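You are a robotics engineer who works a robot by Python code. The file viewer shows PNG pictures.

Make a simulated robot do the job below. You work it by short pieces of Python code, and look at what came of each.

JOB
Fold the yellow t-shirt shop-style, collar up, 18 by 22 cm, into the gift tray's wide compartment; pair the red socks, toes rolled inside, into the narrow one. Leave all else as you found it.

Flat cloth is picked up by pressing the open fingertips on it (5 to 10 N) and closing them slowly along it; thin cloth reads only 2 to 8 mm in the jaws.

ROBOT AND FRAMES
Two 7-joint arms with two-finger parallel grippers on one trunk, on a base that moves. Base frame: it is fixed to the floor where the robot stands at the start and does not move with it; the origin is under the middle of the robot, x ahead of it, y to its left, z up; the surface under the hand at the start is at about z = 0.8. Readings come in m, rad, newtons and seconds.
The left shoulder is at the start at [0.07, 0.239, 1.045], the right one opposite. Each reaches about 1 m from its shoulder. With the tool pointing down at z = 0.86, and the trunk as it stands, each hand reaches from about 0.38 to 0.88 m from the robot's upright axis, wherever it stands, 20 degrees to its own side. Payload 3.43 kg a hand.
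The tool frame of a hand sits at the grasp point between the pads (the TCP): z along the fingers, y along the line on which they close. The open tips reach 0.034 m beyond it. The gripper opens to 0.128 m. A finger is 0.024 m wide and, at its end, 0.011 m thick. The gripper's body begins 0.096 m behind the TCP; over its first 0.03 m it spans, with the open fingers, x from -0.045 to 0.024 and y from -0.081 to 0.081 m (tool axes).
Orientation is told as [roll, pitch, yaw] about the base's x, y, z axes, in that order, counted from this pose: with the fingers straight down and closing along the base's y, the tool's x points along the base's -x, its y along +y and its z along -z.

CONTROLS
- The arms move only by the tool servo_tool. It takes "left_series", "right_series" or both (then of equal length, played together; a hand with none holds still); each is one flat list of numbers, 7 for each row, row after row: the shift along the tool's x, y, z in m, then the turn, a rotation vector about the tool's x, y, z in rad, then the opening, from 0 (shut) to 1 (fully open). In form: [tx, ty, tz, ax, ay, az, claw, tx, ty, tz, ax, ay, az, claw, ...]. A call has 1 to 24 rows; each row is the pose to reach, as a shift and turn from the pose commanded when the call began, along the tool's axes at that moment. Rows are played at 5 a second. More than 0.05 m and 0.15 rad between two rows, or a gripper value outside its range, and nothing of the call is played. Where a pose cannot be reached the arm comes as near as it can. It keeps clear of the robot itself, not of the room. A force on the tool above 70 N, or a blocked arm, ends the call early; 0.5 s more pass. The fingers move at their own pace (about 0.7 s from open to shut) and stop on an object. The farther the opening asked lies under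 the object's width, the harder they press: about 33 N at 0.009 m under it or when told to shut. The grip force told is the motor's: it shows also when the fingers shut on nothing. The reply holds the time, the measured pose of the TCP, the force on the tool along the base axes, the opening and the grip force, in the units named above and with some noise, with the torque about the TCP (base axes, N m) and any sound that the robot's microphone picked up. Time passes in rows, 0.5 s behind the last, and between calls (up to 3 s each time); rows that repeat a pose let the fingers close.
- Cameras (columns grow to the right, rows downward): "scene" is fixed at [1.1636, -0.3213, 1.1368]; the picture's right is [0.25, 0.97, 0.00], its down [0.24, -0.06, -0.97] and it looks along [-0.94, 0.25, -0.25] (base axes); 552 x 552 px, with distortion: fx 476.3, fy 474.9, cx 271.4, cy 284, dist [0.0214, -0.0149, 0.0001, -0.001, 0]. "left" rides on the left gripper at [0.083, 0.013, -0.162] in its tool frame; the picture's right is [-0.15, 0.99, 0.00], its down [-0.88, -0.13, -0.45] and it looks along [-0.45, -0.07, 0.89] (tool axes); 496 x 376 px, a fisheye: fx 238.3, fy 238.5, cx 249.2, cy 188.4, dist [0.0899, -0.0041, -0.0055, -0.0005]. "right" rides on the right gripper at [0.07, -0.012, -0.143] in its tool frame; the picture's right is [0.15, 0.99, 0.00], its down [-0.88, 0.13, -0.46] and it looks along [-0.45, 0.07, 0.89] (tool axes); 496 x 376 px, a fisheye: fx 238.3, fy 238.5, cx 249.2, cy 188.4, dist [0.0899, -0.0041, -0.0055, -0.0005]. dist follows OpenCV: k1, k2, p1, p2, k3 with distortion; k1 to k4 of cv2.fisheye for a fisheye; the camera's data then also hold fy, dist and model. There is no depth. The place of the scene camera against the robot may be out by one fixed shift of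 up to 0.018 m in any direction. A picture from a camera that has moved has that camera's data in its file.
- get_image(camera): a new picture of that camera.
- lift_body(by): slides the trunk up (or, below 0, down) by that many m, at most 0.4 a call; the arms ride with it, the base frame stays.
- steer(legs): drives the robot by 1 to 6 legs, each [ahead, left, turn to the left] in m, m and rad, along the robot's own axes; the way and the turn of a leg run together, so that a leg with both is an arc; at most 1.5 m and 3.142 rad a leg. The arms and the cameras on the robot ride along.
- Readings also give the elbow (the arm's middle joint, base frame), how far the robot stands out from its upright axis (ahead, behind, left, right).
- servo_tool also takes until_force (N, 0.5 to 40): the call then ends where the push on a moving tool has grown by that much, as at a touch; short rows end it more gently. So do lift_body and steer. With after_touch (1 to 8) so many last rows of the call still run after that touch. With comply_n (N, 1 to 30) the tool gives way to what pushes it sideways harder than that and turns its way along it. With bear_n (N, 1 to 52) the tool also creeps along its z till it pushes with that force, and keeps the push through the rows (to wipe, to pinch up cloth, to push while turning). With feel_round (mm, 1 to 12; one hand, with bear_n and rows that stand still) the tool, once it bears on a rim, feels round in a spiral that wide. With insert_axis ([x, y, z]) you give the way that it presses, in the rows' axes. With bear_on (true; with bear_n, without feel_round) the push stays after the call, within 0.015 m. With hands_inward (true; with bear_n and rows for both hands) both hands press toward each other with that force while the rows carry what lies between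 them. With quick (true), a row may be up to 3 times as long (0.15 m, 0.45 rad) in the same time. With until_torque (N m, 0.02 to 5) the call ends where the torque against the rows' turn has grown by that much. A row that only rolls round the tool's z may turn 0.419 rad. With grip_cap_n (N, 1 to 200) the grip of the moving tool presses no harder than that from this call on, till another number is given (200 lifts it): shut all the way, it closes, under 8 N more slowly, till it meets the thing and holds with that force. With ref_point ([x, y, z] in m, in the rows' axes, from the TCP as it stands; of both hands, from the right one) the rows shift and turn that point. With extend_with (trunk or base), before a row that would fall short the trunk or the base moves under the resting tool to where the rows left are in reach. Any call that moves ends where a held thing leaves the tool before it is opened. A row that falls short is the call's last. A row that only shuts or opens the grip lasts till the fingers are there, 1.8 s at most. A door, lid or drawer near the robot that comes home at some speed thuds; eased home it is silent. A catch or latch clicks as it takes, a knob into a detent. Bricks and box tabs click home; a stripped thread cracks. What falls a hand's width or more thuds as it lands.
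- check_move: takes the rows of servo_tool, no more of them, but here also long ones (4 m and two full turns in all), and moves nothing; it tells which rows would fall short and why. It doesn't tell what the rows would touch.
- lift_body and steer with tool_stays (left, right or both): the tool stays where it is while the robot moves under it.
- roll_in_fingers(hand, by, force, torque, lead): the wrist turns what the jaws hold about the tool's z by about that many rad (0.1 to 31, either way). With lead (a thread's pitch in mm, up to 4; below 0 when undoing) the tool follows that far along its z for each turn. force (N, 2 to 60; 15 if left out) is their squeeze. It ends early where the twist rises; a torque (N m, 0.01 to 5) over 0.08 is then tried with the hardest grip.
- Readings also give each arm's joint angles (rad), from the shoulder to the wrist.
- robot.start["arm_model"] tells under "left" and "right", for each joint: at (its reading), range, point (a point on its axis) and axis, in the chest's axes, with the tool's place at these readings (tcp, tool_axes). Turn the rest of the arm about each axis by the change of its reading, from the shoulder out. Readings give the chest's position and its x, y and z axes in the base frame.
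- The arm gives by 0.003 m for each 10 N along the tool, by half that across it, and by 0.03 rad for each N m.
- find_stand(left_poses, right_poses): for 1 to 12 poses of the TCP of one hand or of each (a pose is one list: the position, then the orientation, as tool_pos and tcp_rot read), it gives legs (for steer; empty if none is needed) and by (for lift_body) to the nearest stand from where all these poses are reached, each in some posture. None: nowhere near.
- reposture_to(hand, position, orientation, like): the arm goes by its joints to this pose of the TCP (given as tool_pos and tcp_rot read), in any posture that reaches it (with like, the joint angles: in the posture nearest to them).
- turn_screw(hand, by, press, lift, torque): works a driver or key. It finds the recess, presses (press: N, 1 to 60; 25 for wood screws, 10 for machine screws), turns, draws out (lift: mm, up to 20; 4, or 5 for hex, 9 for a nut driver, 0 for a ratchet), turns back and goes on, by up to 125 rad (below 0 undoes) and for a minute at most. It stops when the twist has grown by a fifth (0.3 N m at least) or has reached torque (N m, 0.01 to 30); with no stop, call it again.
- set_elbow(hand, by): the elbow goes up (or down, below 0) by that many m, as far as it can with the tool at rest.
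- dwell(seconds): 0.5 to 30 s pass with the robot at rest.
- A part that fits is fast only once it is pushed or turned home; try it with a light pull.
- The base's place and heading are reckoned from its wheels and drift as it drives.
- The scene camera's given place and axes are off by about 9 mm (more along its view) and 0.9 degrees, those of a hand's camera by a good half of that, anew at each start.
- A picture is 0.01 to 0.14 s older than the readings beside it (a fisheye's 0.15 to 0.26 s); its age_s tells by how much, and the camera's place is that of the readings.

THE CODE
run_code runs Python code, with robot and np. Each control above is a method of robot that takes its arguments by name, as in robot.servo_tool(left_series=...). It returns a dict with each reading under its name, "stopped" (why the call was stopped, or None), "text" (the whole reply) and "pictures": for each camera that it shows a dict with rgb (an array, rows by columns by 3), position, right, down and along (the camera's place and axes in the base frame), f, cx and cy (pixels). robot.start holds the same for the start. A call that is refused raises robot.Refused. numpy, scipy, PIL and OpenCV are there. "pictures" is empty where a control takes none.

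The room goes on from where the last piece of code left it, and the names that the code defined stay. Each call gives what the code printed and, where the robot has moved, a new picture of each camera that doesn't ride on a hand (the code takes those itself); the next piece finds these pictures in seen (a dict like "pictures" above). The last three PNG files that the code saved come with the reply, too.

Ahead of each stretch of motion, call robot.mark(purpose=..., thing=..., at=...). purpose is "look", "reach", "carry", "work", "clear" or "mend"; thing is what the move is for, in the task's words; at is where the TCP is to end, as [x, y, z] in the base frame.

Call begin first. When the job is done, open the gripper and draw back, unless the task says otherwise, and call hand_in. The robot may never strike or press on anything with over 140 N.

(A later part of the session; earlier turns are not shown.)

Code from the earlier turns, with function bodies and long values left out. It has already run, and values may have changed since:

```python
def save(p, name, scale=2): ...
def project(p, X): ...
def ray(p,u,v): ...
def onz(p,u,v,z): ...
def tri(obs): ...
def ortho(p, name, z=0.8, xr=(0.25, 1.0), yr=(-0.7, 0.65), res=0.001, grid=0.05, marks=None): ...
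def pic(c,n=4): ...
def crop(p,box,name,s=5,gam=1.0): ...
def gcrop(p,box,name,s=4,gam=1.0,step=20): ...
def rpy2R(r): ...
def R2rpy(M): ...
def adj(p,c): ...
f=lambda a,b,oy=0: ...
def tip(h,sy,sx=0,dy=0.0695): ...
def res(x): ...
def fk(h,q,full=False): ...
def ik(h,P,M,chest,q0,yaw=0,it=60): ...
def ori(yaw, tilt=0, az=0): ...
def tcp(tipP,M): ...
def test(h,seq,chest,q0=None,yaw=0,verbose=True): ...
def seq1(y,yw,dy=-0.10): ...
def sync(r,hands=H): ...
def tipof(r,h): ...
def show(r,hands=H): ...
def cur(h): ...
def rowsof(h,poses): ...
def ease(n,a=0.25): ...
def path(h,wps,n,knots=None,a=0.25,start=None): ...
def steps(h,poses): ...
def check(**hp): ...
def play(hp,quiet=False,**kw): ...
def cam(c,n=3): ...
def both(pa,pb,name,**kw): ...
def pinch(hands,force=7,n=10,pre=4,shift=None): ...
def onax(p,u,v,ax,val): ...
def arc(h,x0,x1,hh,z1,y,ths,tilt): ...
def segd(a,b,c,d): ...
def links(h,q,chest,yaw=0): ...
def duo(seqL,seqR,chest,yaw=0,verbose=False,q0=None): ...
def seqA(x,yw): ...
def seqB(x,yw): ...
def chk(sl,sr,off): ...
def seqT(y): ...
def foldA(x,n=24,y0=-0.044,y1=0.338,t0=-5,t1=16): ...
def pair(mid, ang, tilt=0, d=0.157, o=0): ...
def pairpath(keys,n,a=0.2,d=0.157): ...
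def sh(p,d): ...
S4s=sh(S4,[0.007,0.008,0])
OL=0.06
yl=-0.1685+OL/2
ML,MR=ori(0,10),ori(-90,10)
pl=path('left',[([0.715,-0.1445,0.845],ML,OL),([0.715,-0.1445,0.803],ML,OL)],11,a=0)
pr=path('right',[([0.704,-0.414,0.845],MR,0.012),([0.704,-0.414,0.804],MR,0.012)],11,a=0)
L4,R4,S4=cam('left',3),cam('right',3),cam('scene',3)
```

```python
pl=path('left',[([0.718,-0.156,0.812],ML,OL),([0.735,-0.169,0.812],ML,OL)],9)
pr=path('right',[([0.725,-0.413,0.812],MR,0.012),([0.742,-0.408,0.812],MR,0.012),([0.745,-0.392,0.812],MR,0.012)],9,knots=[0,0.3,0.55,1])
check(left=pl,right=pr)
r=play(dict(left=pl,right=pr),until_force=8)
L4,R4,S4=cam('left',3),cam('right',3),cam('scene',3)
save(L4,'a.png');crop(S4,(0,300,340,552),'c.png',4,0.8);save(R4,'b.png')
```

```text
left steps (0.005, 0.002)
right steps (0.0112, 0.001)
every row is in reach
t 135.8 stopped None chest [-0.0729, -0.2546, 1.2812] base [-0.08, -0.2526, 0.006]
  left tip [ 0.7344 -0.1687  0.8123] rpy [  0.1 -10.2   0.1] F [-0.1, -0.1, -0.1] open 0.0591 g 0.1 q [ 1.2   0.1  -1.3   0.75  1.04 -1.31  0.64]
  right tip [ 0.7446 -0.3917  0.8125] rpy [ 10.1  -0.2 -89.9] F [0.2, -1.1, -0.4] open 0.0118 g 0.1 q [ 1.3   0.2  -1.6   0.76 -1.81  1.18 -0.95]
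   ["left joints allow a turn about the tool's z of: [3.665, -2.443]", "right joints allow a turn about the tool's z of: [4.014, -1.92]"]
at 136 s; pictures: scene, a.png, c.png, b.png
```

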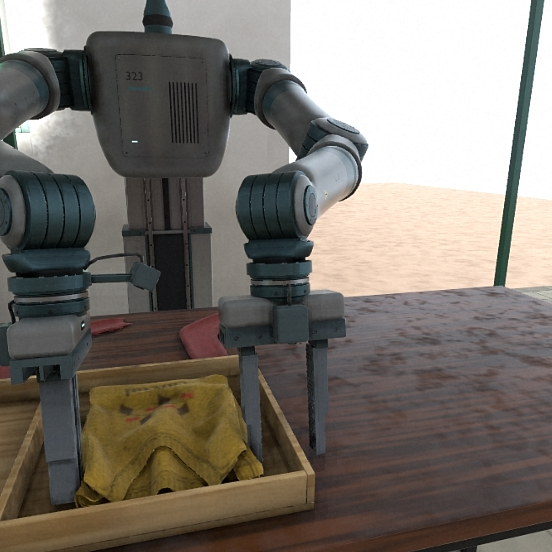

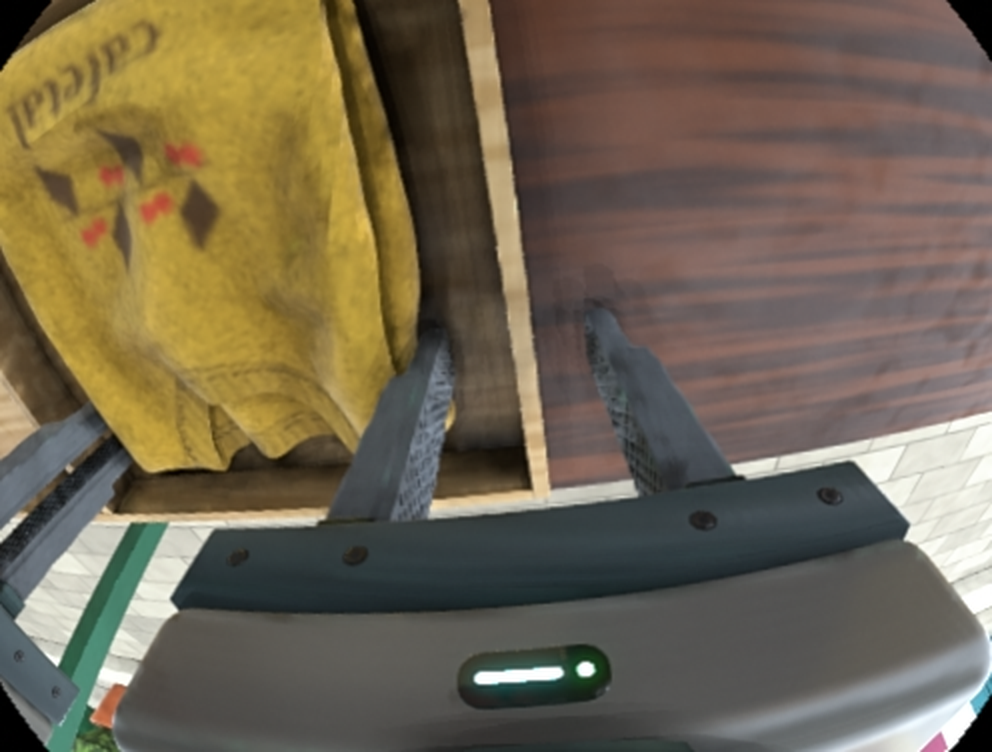

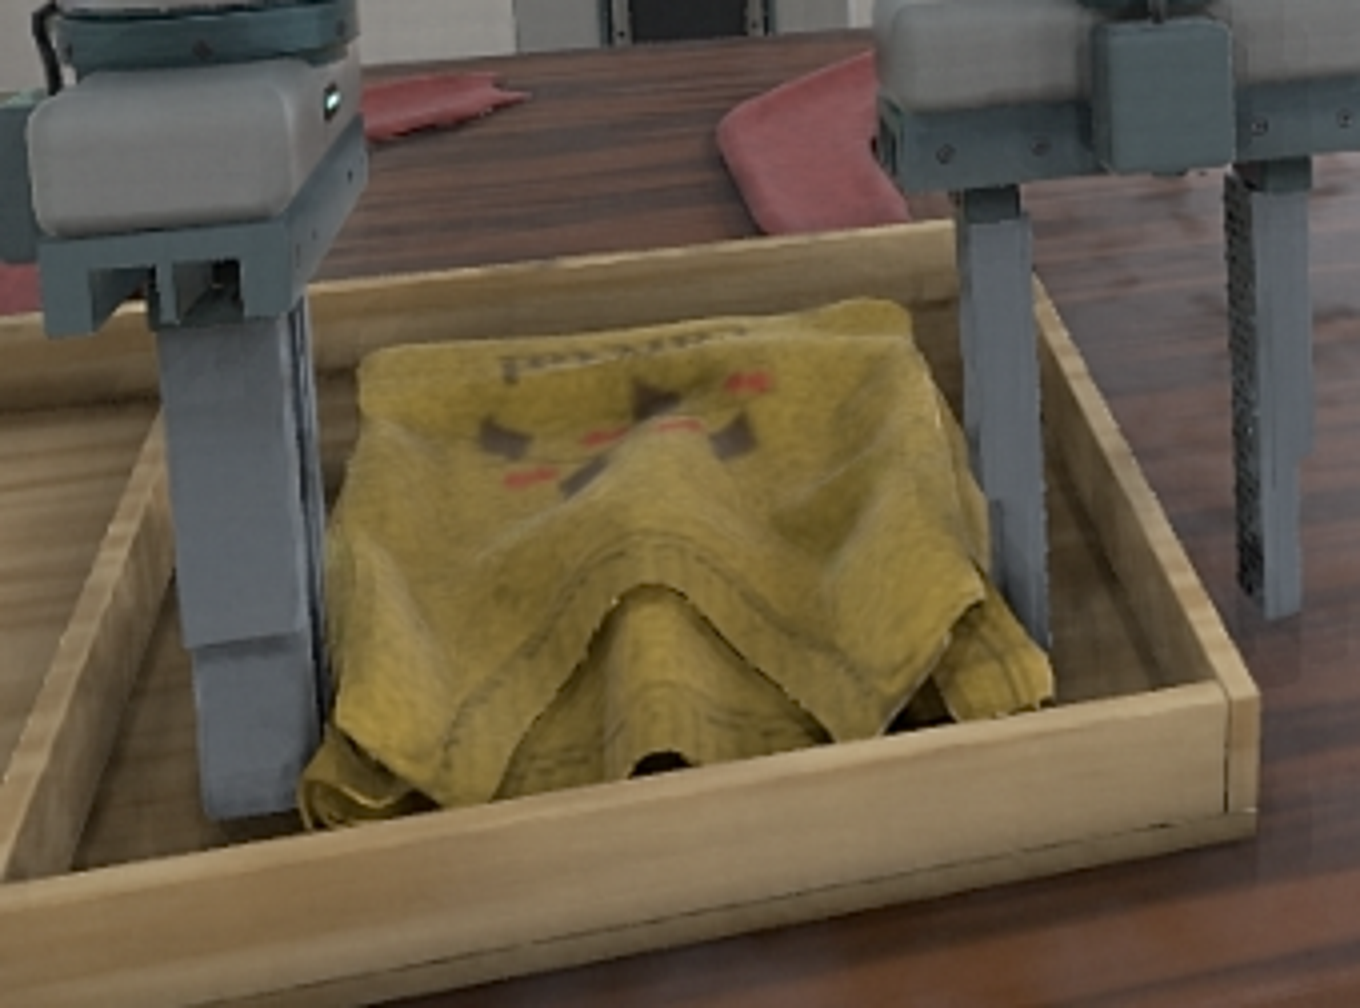

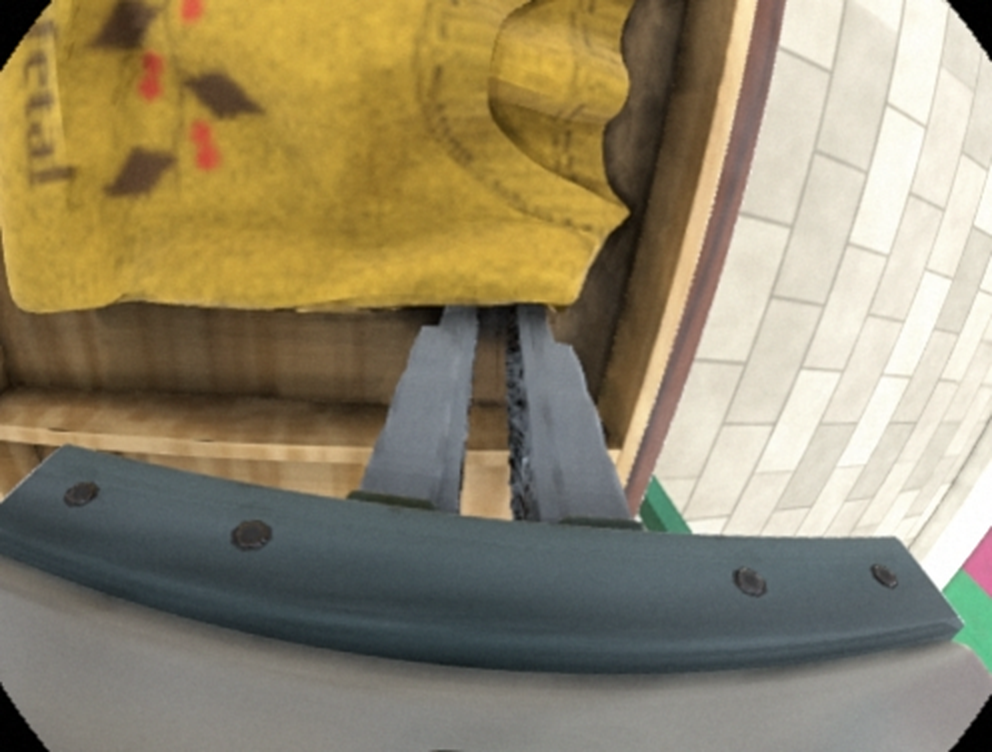

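```python
pl=path('left',[([0.735,-0.158,0.814],ML,OL),([0.732,-0.153,0.85],ML,OL),([0.725,-0.17,0.895],ML,OL)],9)
pr=path('right',[([0.745,-0.405,0.814],MR,0.012),([0.742,-0.409,0.85],MR,0.012),([0.735,-0.40,0.895],MR,0.012)],9)
r=play(dict(left=pl,right=pr))
L4,R4,S4=cam('left',4),cam('right',4),cam('scene',4)
save(L4,'a.png');crop(S4,(0,300,340,552),'c.png',4,0.8)
both(L4,R4,'b.png',z=0.828,xr=(0.5,0.85),yr=(-0.47,-0.12),res=0.0005,grid=0.02)
```

```text
t 138.3 stopped None chest [-0.0728, -0.2547, 1.2819] base [-0.08, -0.2526, 0.006]
  left tip [ 0.7243 -0.1698  0.8957] rpy [  0.  -10.2   0.1] F [0.2, 0.0, -0.4] open 0.0591 g 0.0 q [ 1.28  0.18 -1.28  0.97  1.08 -1.46  0.74]
  right tip [ 0.7338 -0.4006  0.896 ] rpy [ 10.1  -0.1 -90. ] F [0.5, -0.7, -0.7] open 0.0118 g 0.1 q [ 1.41  0.31 -1.58  1.   -1.79  1.3  -0.85]
   ["left joints allow a turn about the tool's z of: [3.665, -2.967]", "right joints allow a turn about the tool's z of: [4.014, -2.094]"]
at 138 s; pictures: scene, a.png, c.png, b.png
```

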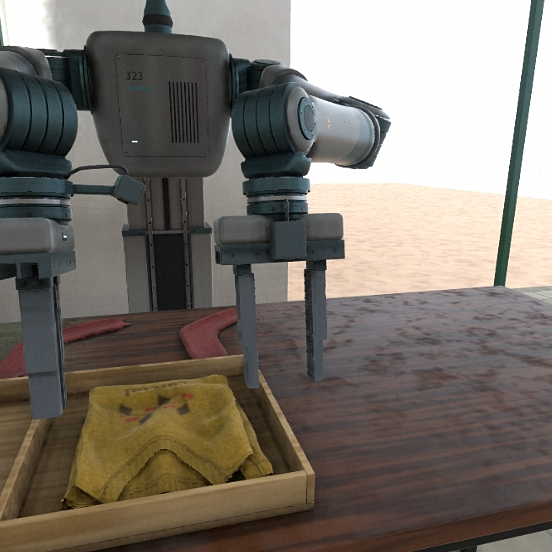

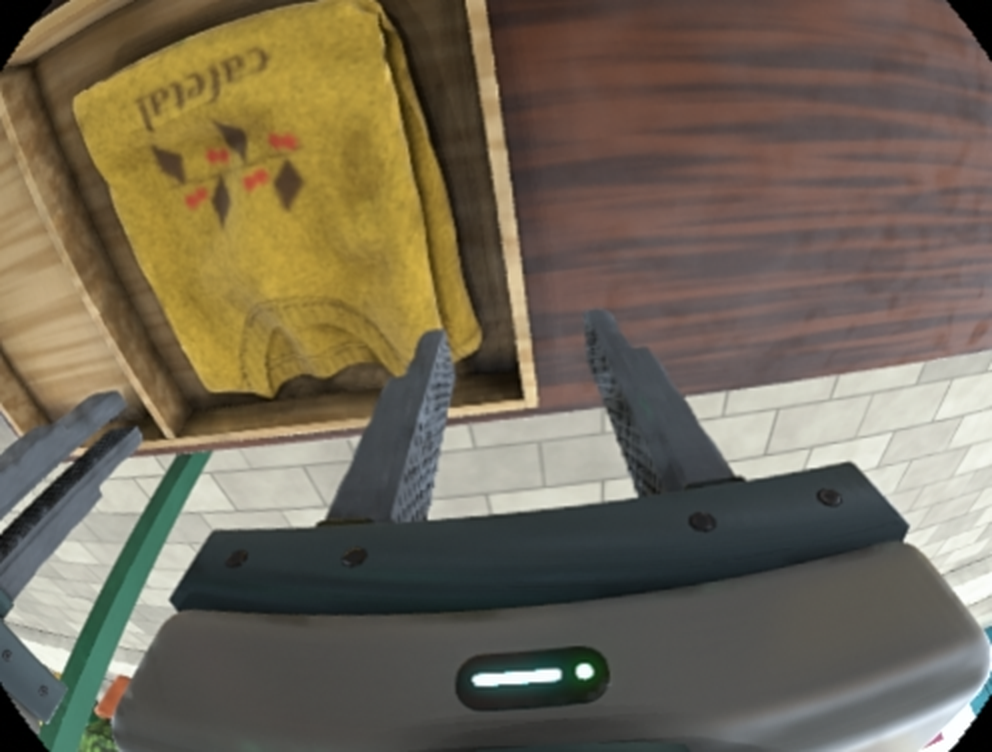

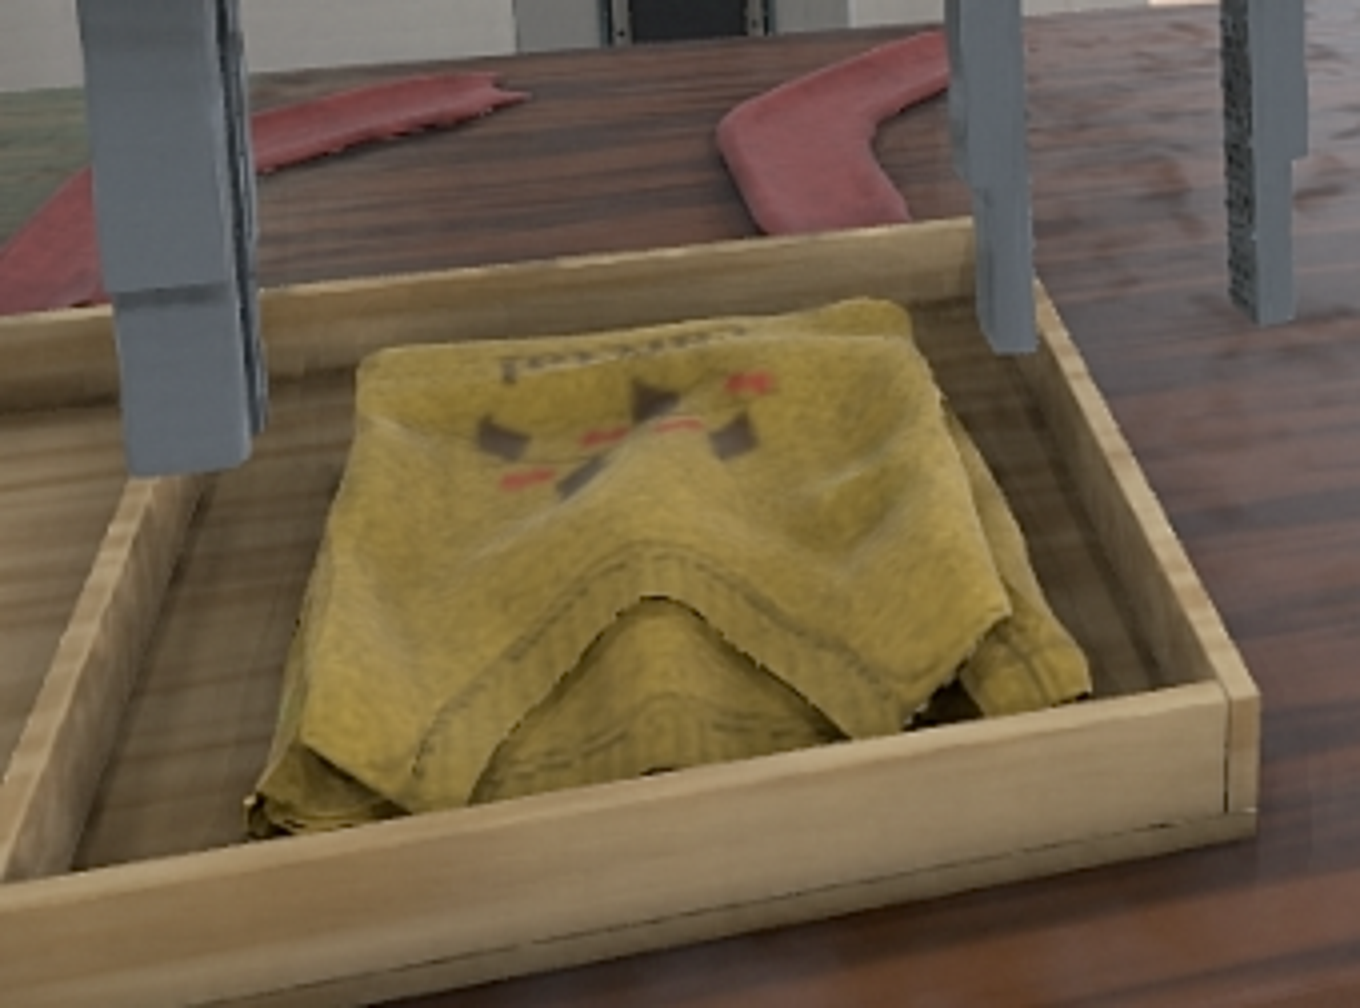

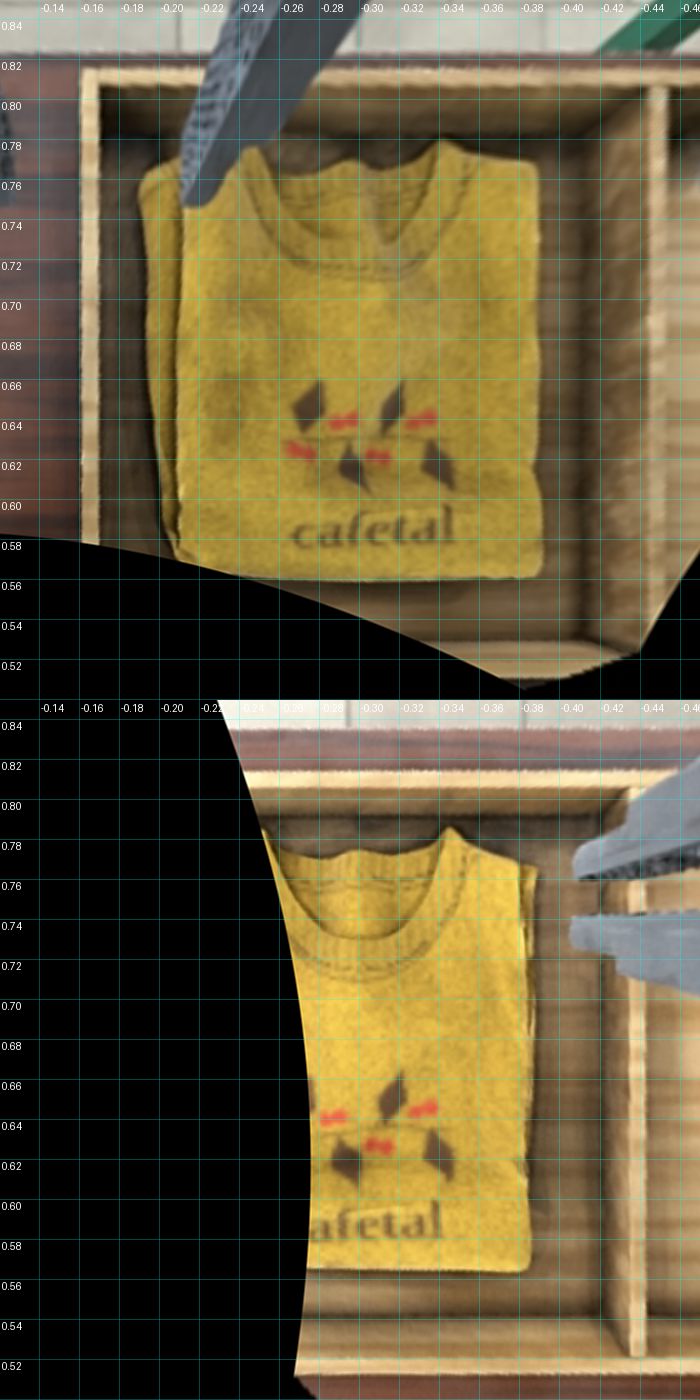

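```python
S4s=sh(S4,[0.007,0.011,0])
def uvof(p,x,y,z): return project(p,[x,y,z])
print('corner',tri([(S4s,1087/4,300+685/4),(L4,481/2,337/2)]))
print('neck',tri([(S4s,655/4,300+597/4),(R4,*uvof(R4,0.731,-0.305,0.828))]))
print('neck outer',tri([(S4s,650/4,300+545/4),(R4,*uvof(R4,0.710,-0.305,0.828))]))
crop(cam('scene',10),(200,390,320,490),'c.png',9,0.6); crop(L4,(150,0,280,210),'a.png',5,0.7)
```

```text
corner (array([ 0.7648, -0.1898,  0.8149]), [array([-0.9,  0.1]), array([0.7, 0.1])])
neck (array([ 0.7297, -0.3004,  0.8352]), [array([-5.4,  1.4]), array([ 0.6, -6. ])])
neck outer (array([ 0.7091, -0.3007,  0.8375]), [array([-5.1,  1.3]), array([ 0.5, -6.1])])
at 138 s; pictures: c.png, a.png
```

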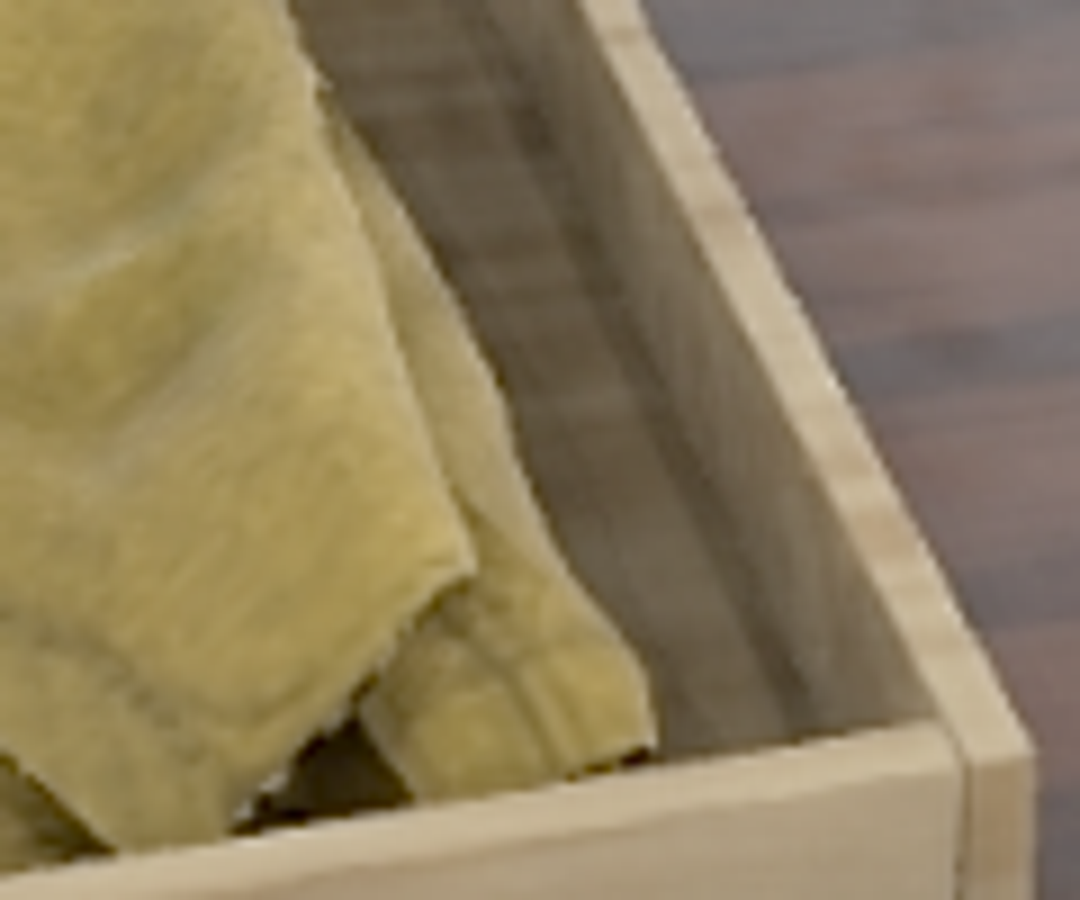

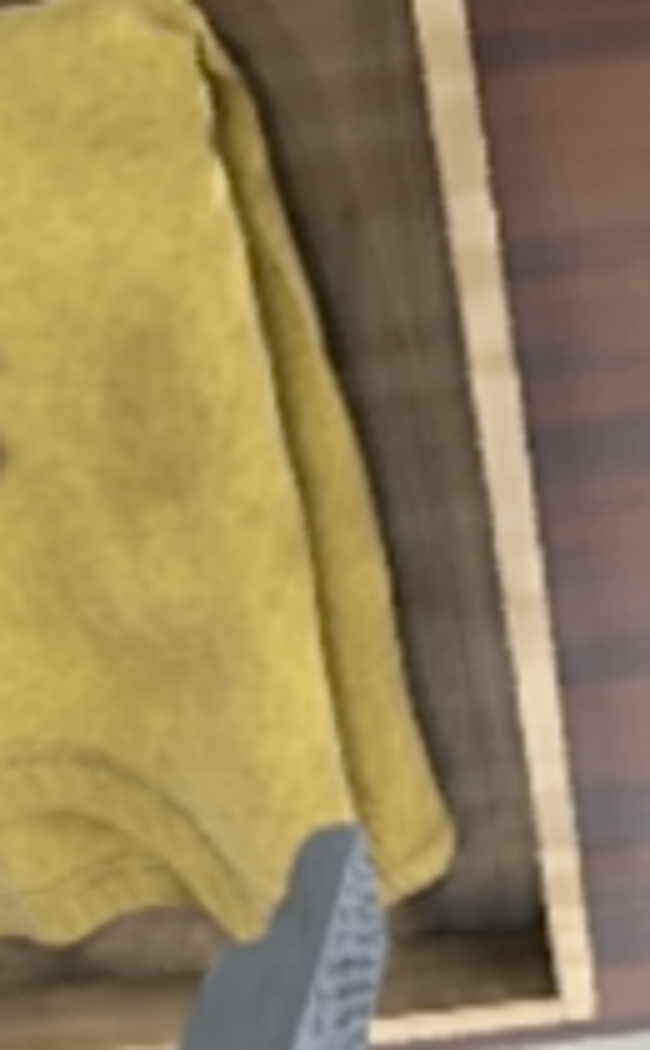

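```python
OL=0.08; yo=0.005+OL/2
pl=path('left',[([0.738,-0.186+yo,0.86],ML,OL),([0.742,-0.185+yo,0.8175],ML,OL)],7)
r=play(dict(left=pl),quiet=True)
pl=path('left',[([0.742,-0.197+yo,0.8185],ML,OL),([0.742,-0.221+yo,0.820],ML,OL)],8,a=0.1)
r=play(dict(left=pl),until_force=6)
L4,S4=cam('left',3),cam('scene',4)
save(L4,'a.png');crop(S4,(0,300,340,552),'c.png',4,0.8)
```

```text
t 142.3 stopped None chest [-0.0728, -0.255, 1.2819] base [-0.08, -0.2526, 0.006]
  left tip [ 0.7421 -0.1763  0.8203] rpy [  0.  -10.2   0.1] F [0.0, 0.3, -0.3] open 0.08 g 0.0 q [ 1.21  0.07 -1.26  0.69  1.03 -1.31  0.61]
   ["left joints allow a turn about the tool's z of: [3.491, -2.443]"]
at 142 s; pictures: scene, a.png, c.png
```

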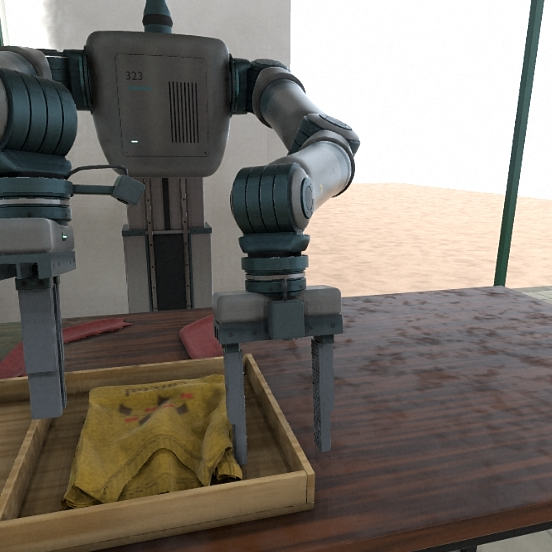

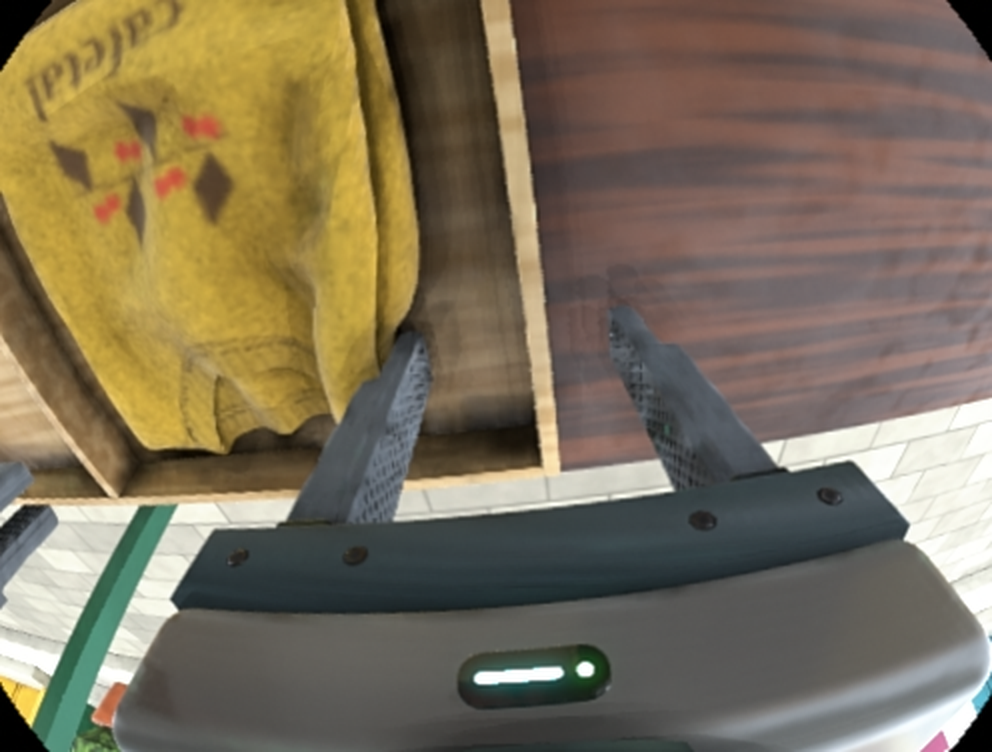

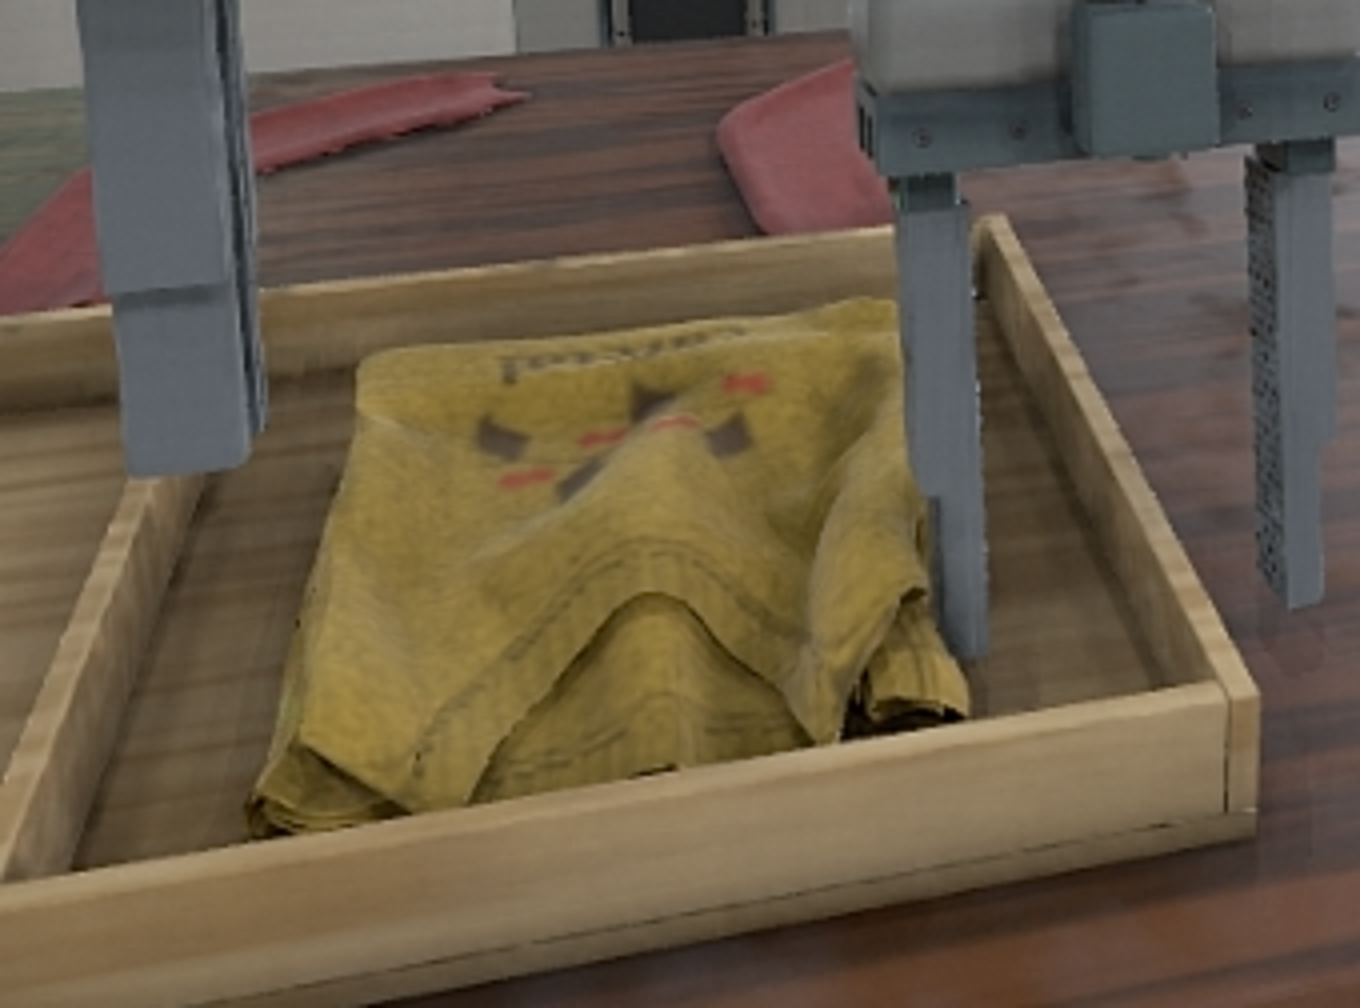

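```python
pl=path('left',[([0.715,-0.216+yo,0.8195],ML,OL),([0.675,-0.209+yo,0.8185],ML,OL),([0.645,-0.202+yo,0.8195],ML,OL),([0.635,-0.192+yo,0.835],ML,OL),([0.65,-0.19+yo,0.88],ML,OL),([0.68,-0.15,0.92],ML,OL)],16,a=0.12)
r=play(dict(left=pl))
L4,R4,S4=cam('left',4),cam('right',4),cam('scene',4)
save(L4,'a.png');crop(S4,(0,300,340,552),'c.png',4,0.8)
both(L4,R4,'b.png',z=0.826,xr=(0.5,0.85),yr=(-0.47,-0.12),res=0.0005,grid=0.02)
```

```text
t 146.3 stopped None chest [-0.073, -0.2545, 1.2811] base [-0.08, -0.2526, 0.006]
  left tip [ 0.6786 -0.1497  0.9207] rpy [ -0.1 -10.2   0.1] F [-0.3, -0.1, -0.7] open 0.08 g 0.0 q [ 1.26  0.32 -1.26  1.28  1.09 -1.56  0.88]
   ["left joints allow a turn about the tool's z of: [3.84, -2.967]"]
at 146 s; pictures: scene, a.png, c.png, b.png
```

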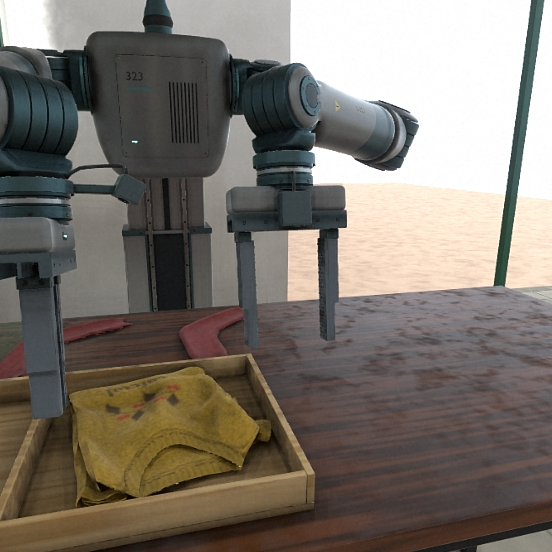

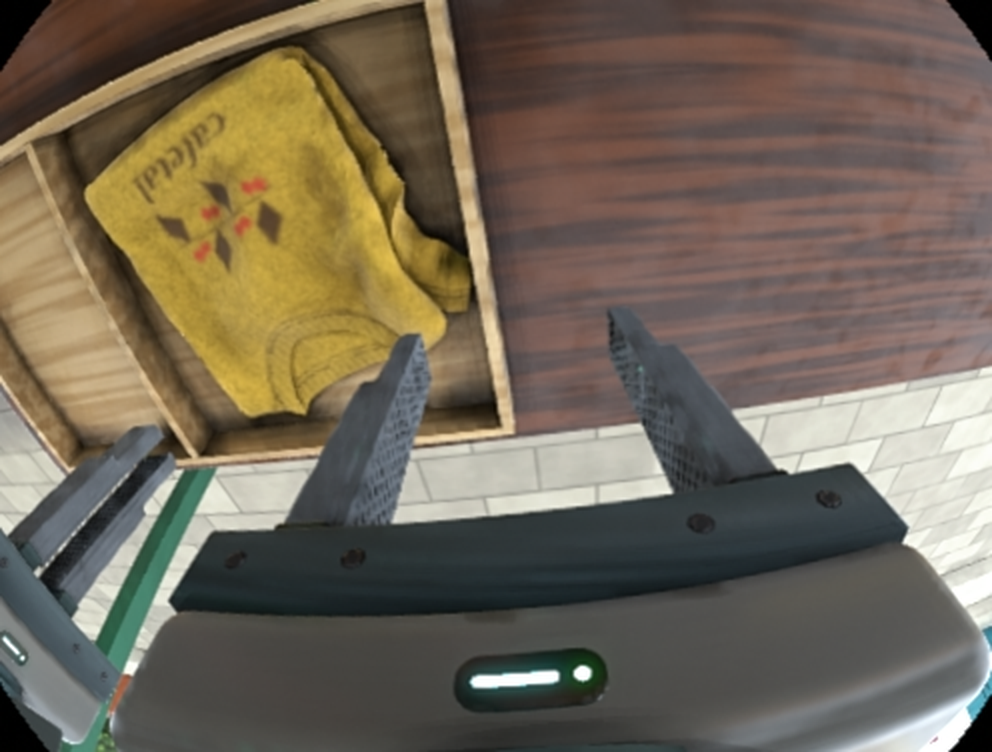

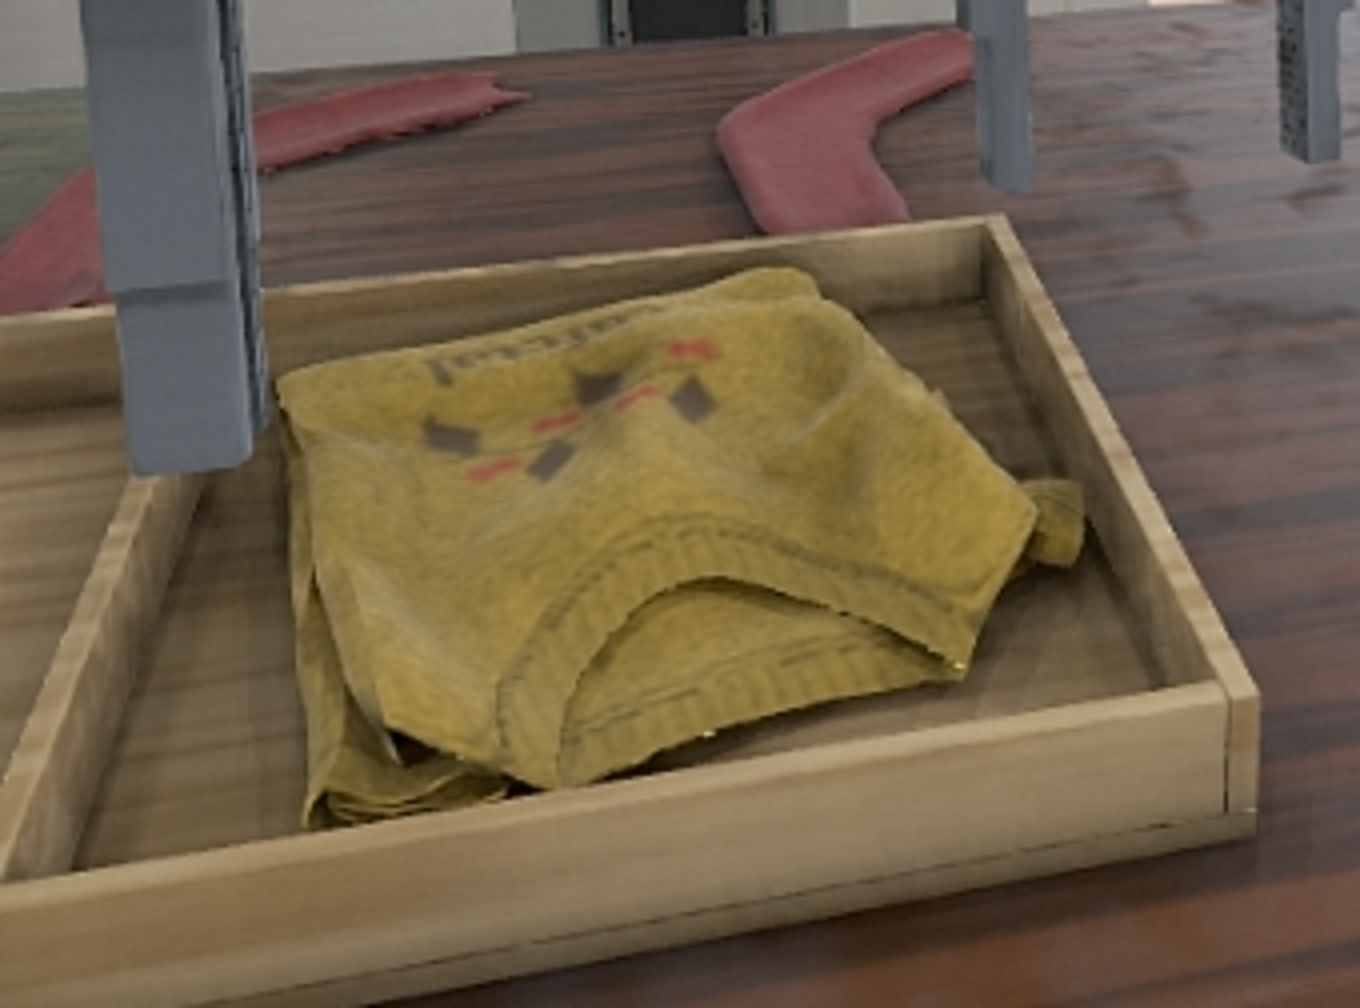

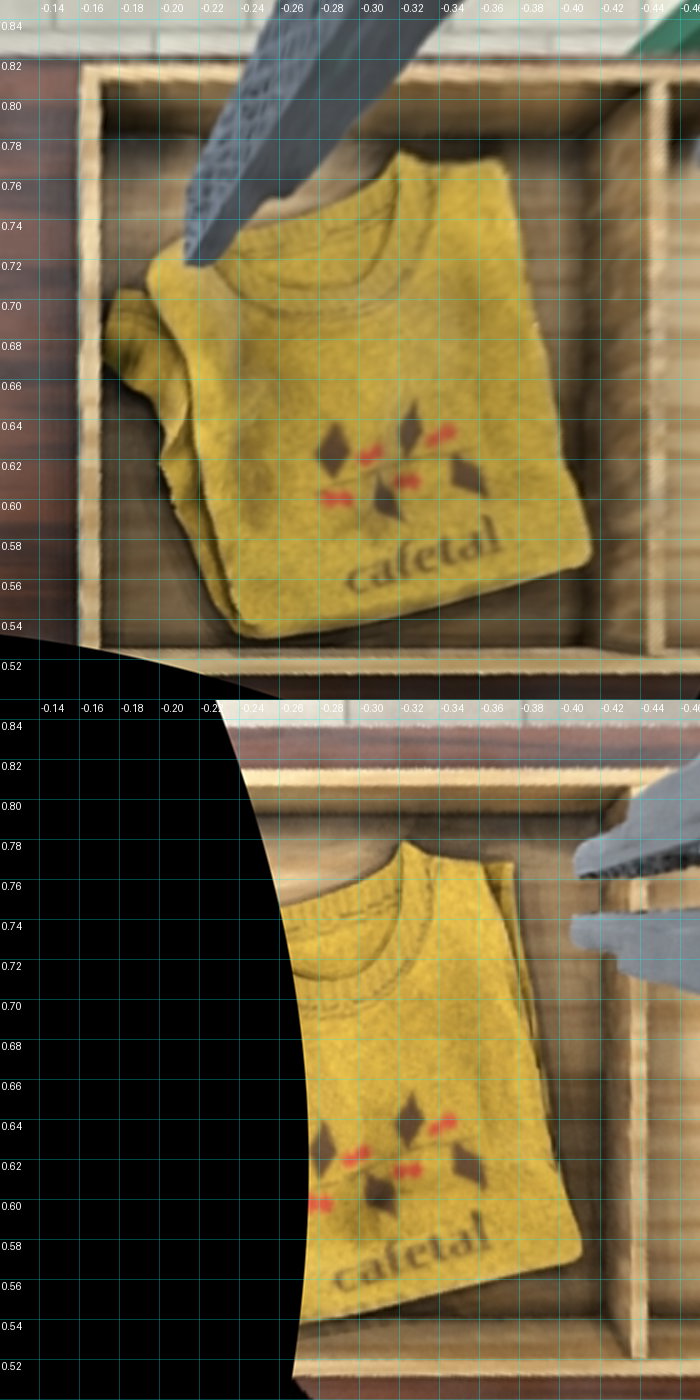

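```python
S4s=sh(S4,[0.007,0.011,0])
print('corner',tri([(S4s,1080/4,300+560/4),(L4,466/2,311/2)]),tri([(S4s,1080/4,300+485/4),(L4,469/2,262/2)]))
print('shoulder',tri([(S4s,1036/4,300+512/4),(L4,444/2,322/2)]))
robot.mark(purpose='mend',thing='yellow t-shirt',at=[0.75,-0.147,0.85])
pl=path('left',[([0.69,-0.183+yo,0.865],ML,OL),([0.692,-0.183+yo,0.816],ML,OL)],9)
check(left=pl)
r=play(dict(left=pl),quiet=True)
pl=path('left',[([0.73,-0.184+yo,0.816],ML,OL),([0.755,-0.188+yo,0.816],ML,OL)],10,a=0.15)
check(left=pl)
r=play(dict(left=pl))
L4,R4,S4=cam('left',4),cam('right',4),cam('scene',4)
save(L4,'a.png');crop(S4,(0,300,340,552),'c.png',4,0.8)
both(L4,R4,'b.png',z=0.826,xr=(0.5,0.85),yr=(-0.47,-0.12),res=0.0005,grid=0.02)
```

```text
corner (array([ 0.7123, -0.1785,  0.8159]), [array([-1.2, -0. ]), array([1. , 0.1])]) (array([ 0.6771, -0.1699,  0.8177]), [array([-1.5, -0. ]), array([1.4, 0.2])])
shoulder (array([ 0.7095, -0.1912,  0.8318]), [array([-1.7, -0.1]), array([1.5, 0.1])])
left steps (0.0146, 0.0)
every row is in reach
left steps (0.0071, 0.0)
every row is in reach
t 152.2 stopped None chest [-0.0728, -0.2547, 1.2811] base [-0.08, -0.2526, 0.006]
  left tip [ 0.7548 -0.1432  0.817 ] rpy [  0.  -10.2   0. ] F [-0.5, -0.3, -0.5] open 0.08 g 0.0 q [ 1.22  0.08 -1.26  0.62  1.06 -1.28  0.52]
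   ["left joints allow a turn about the tool's z of: [3.491, -2.618]"]
at 152 s; pictures: scene, a.png, c.png, b.png
```

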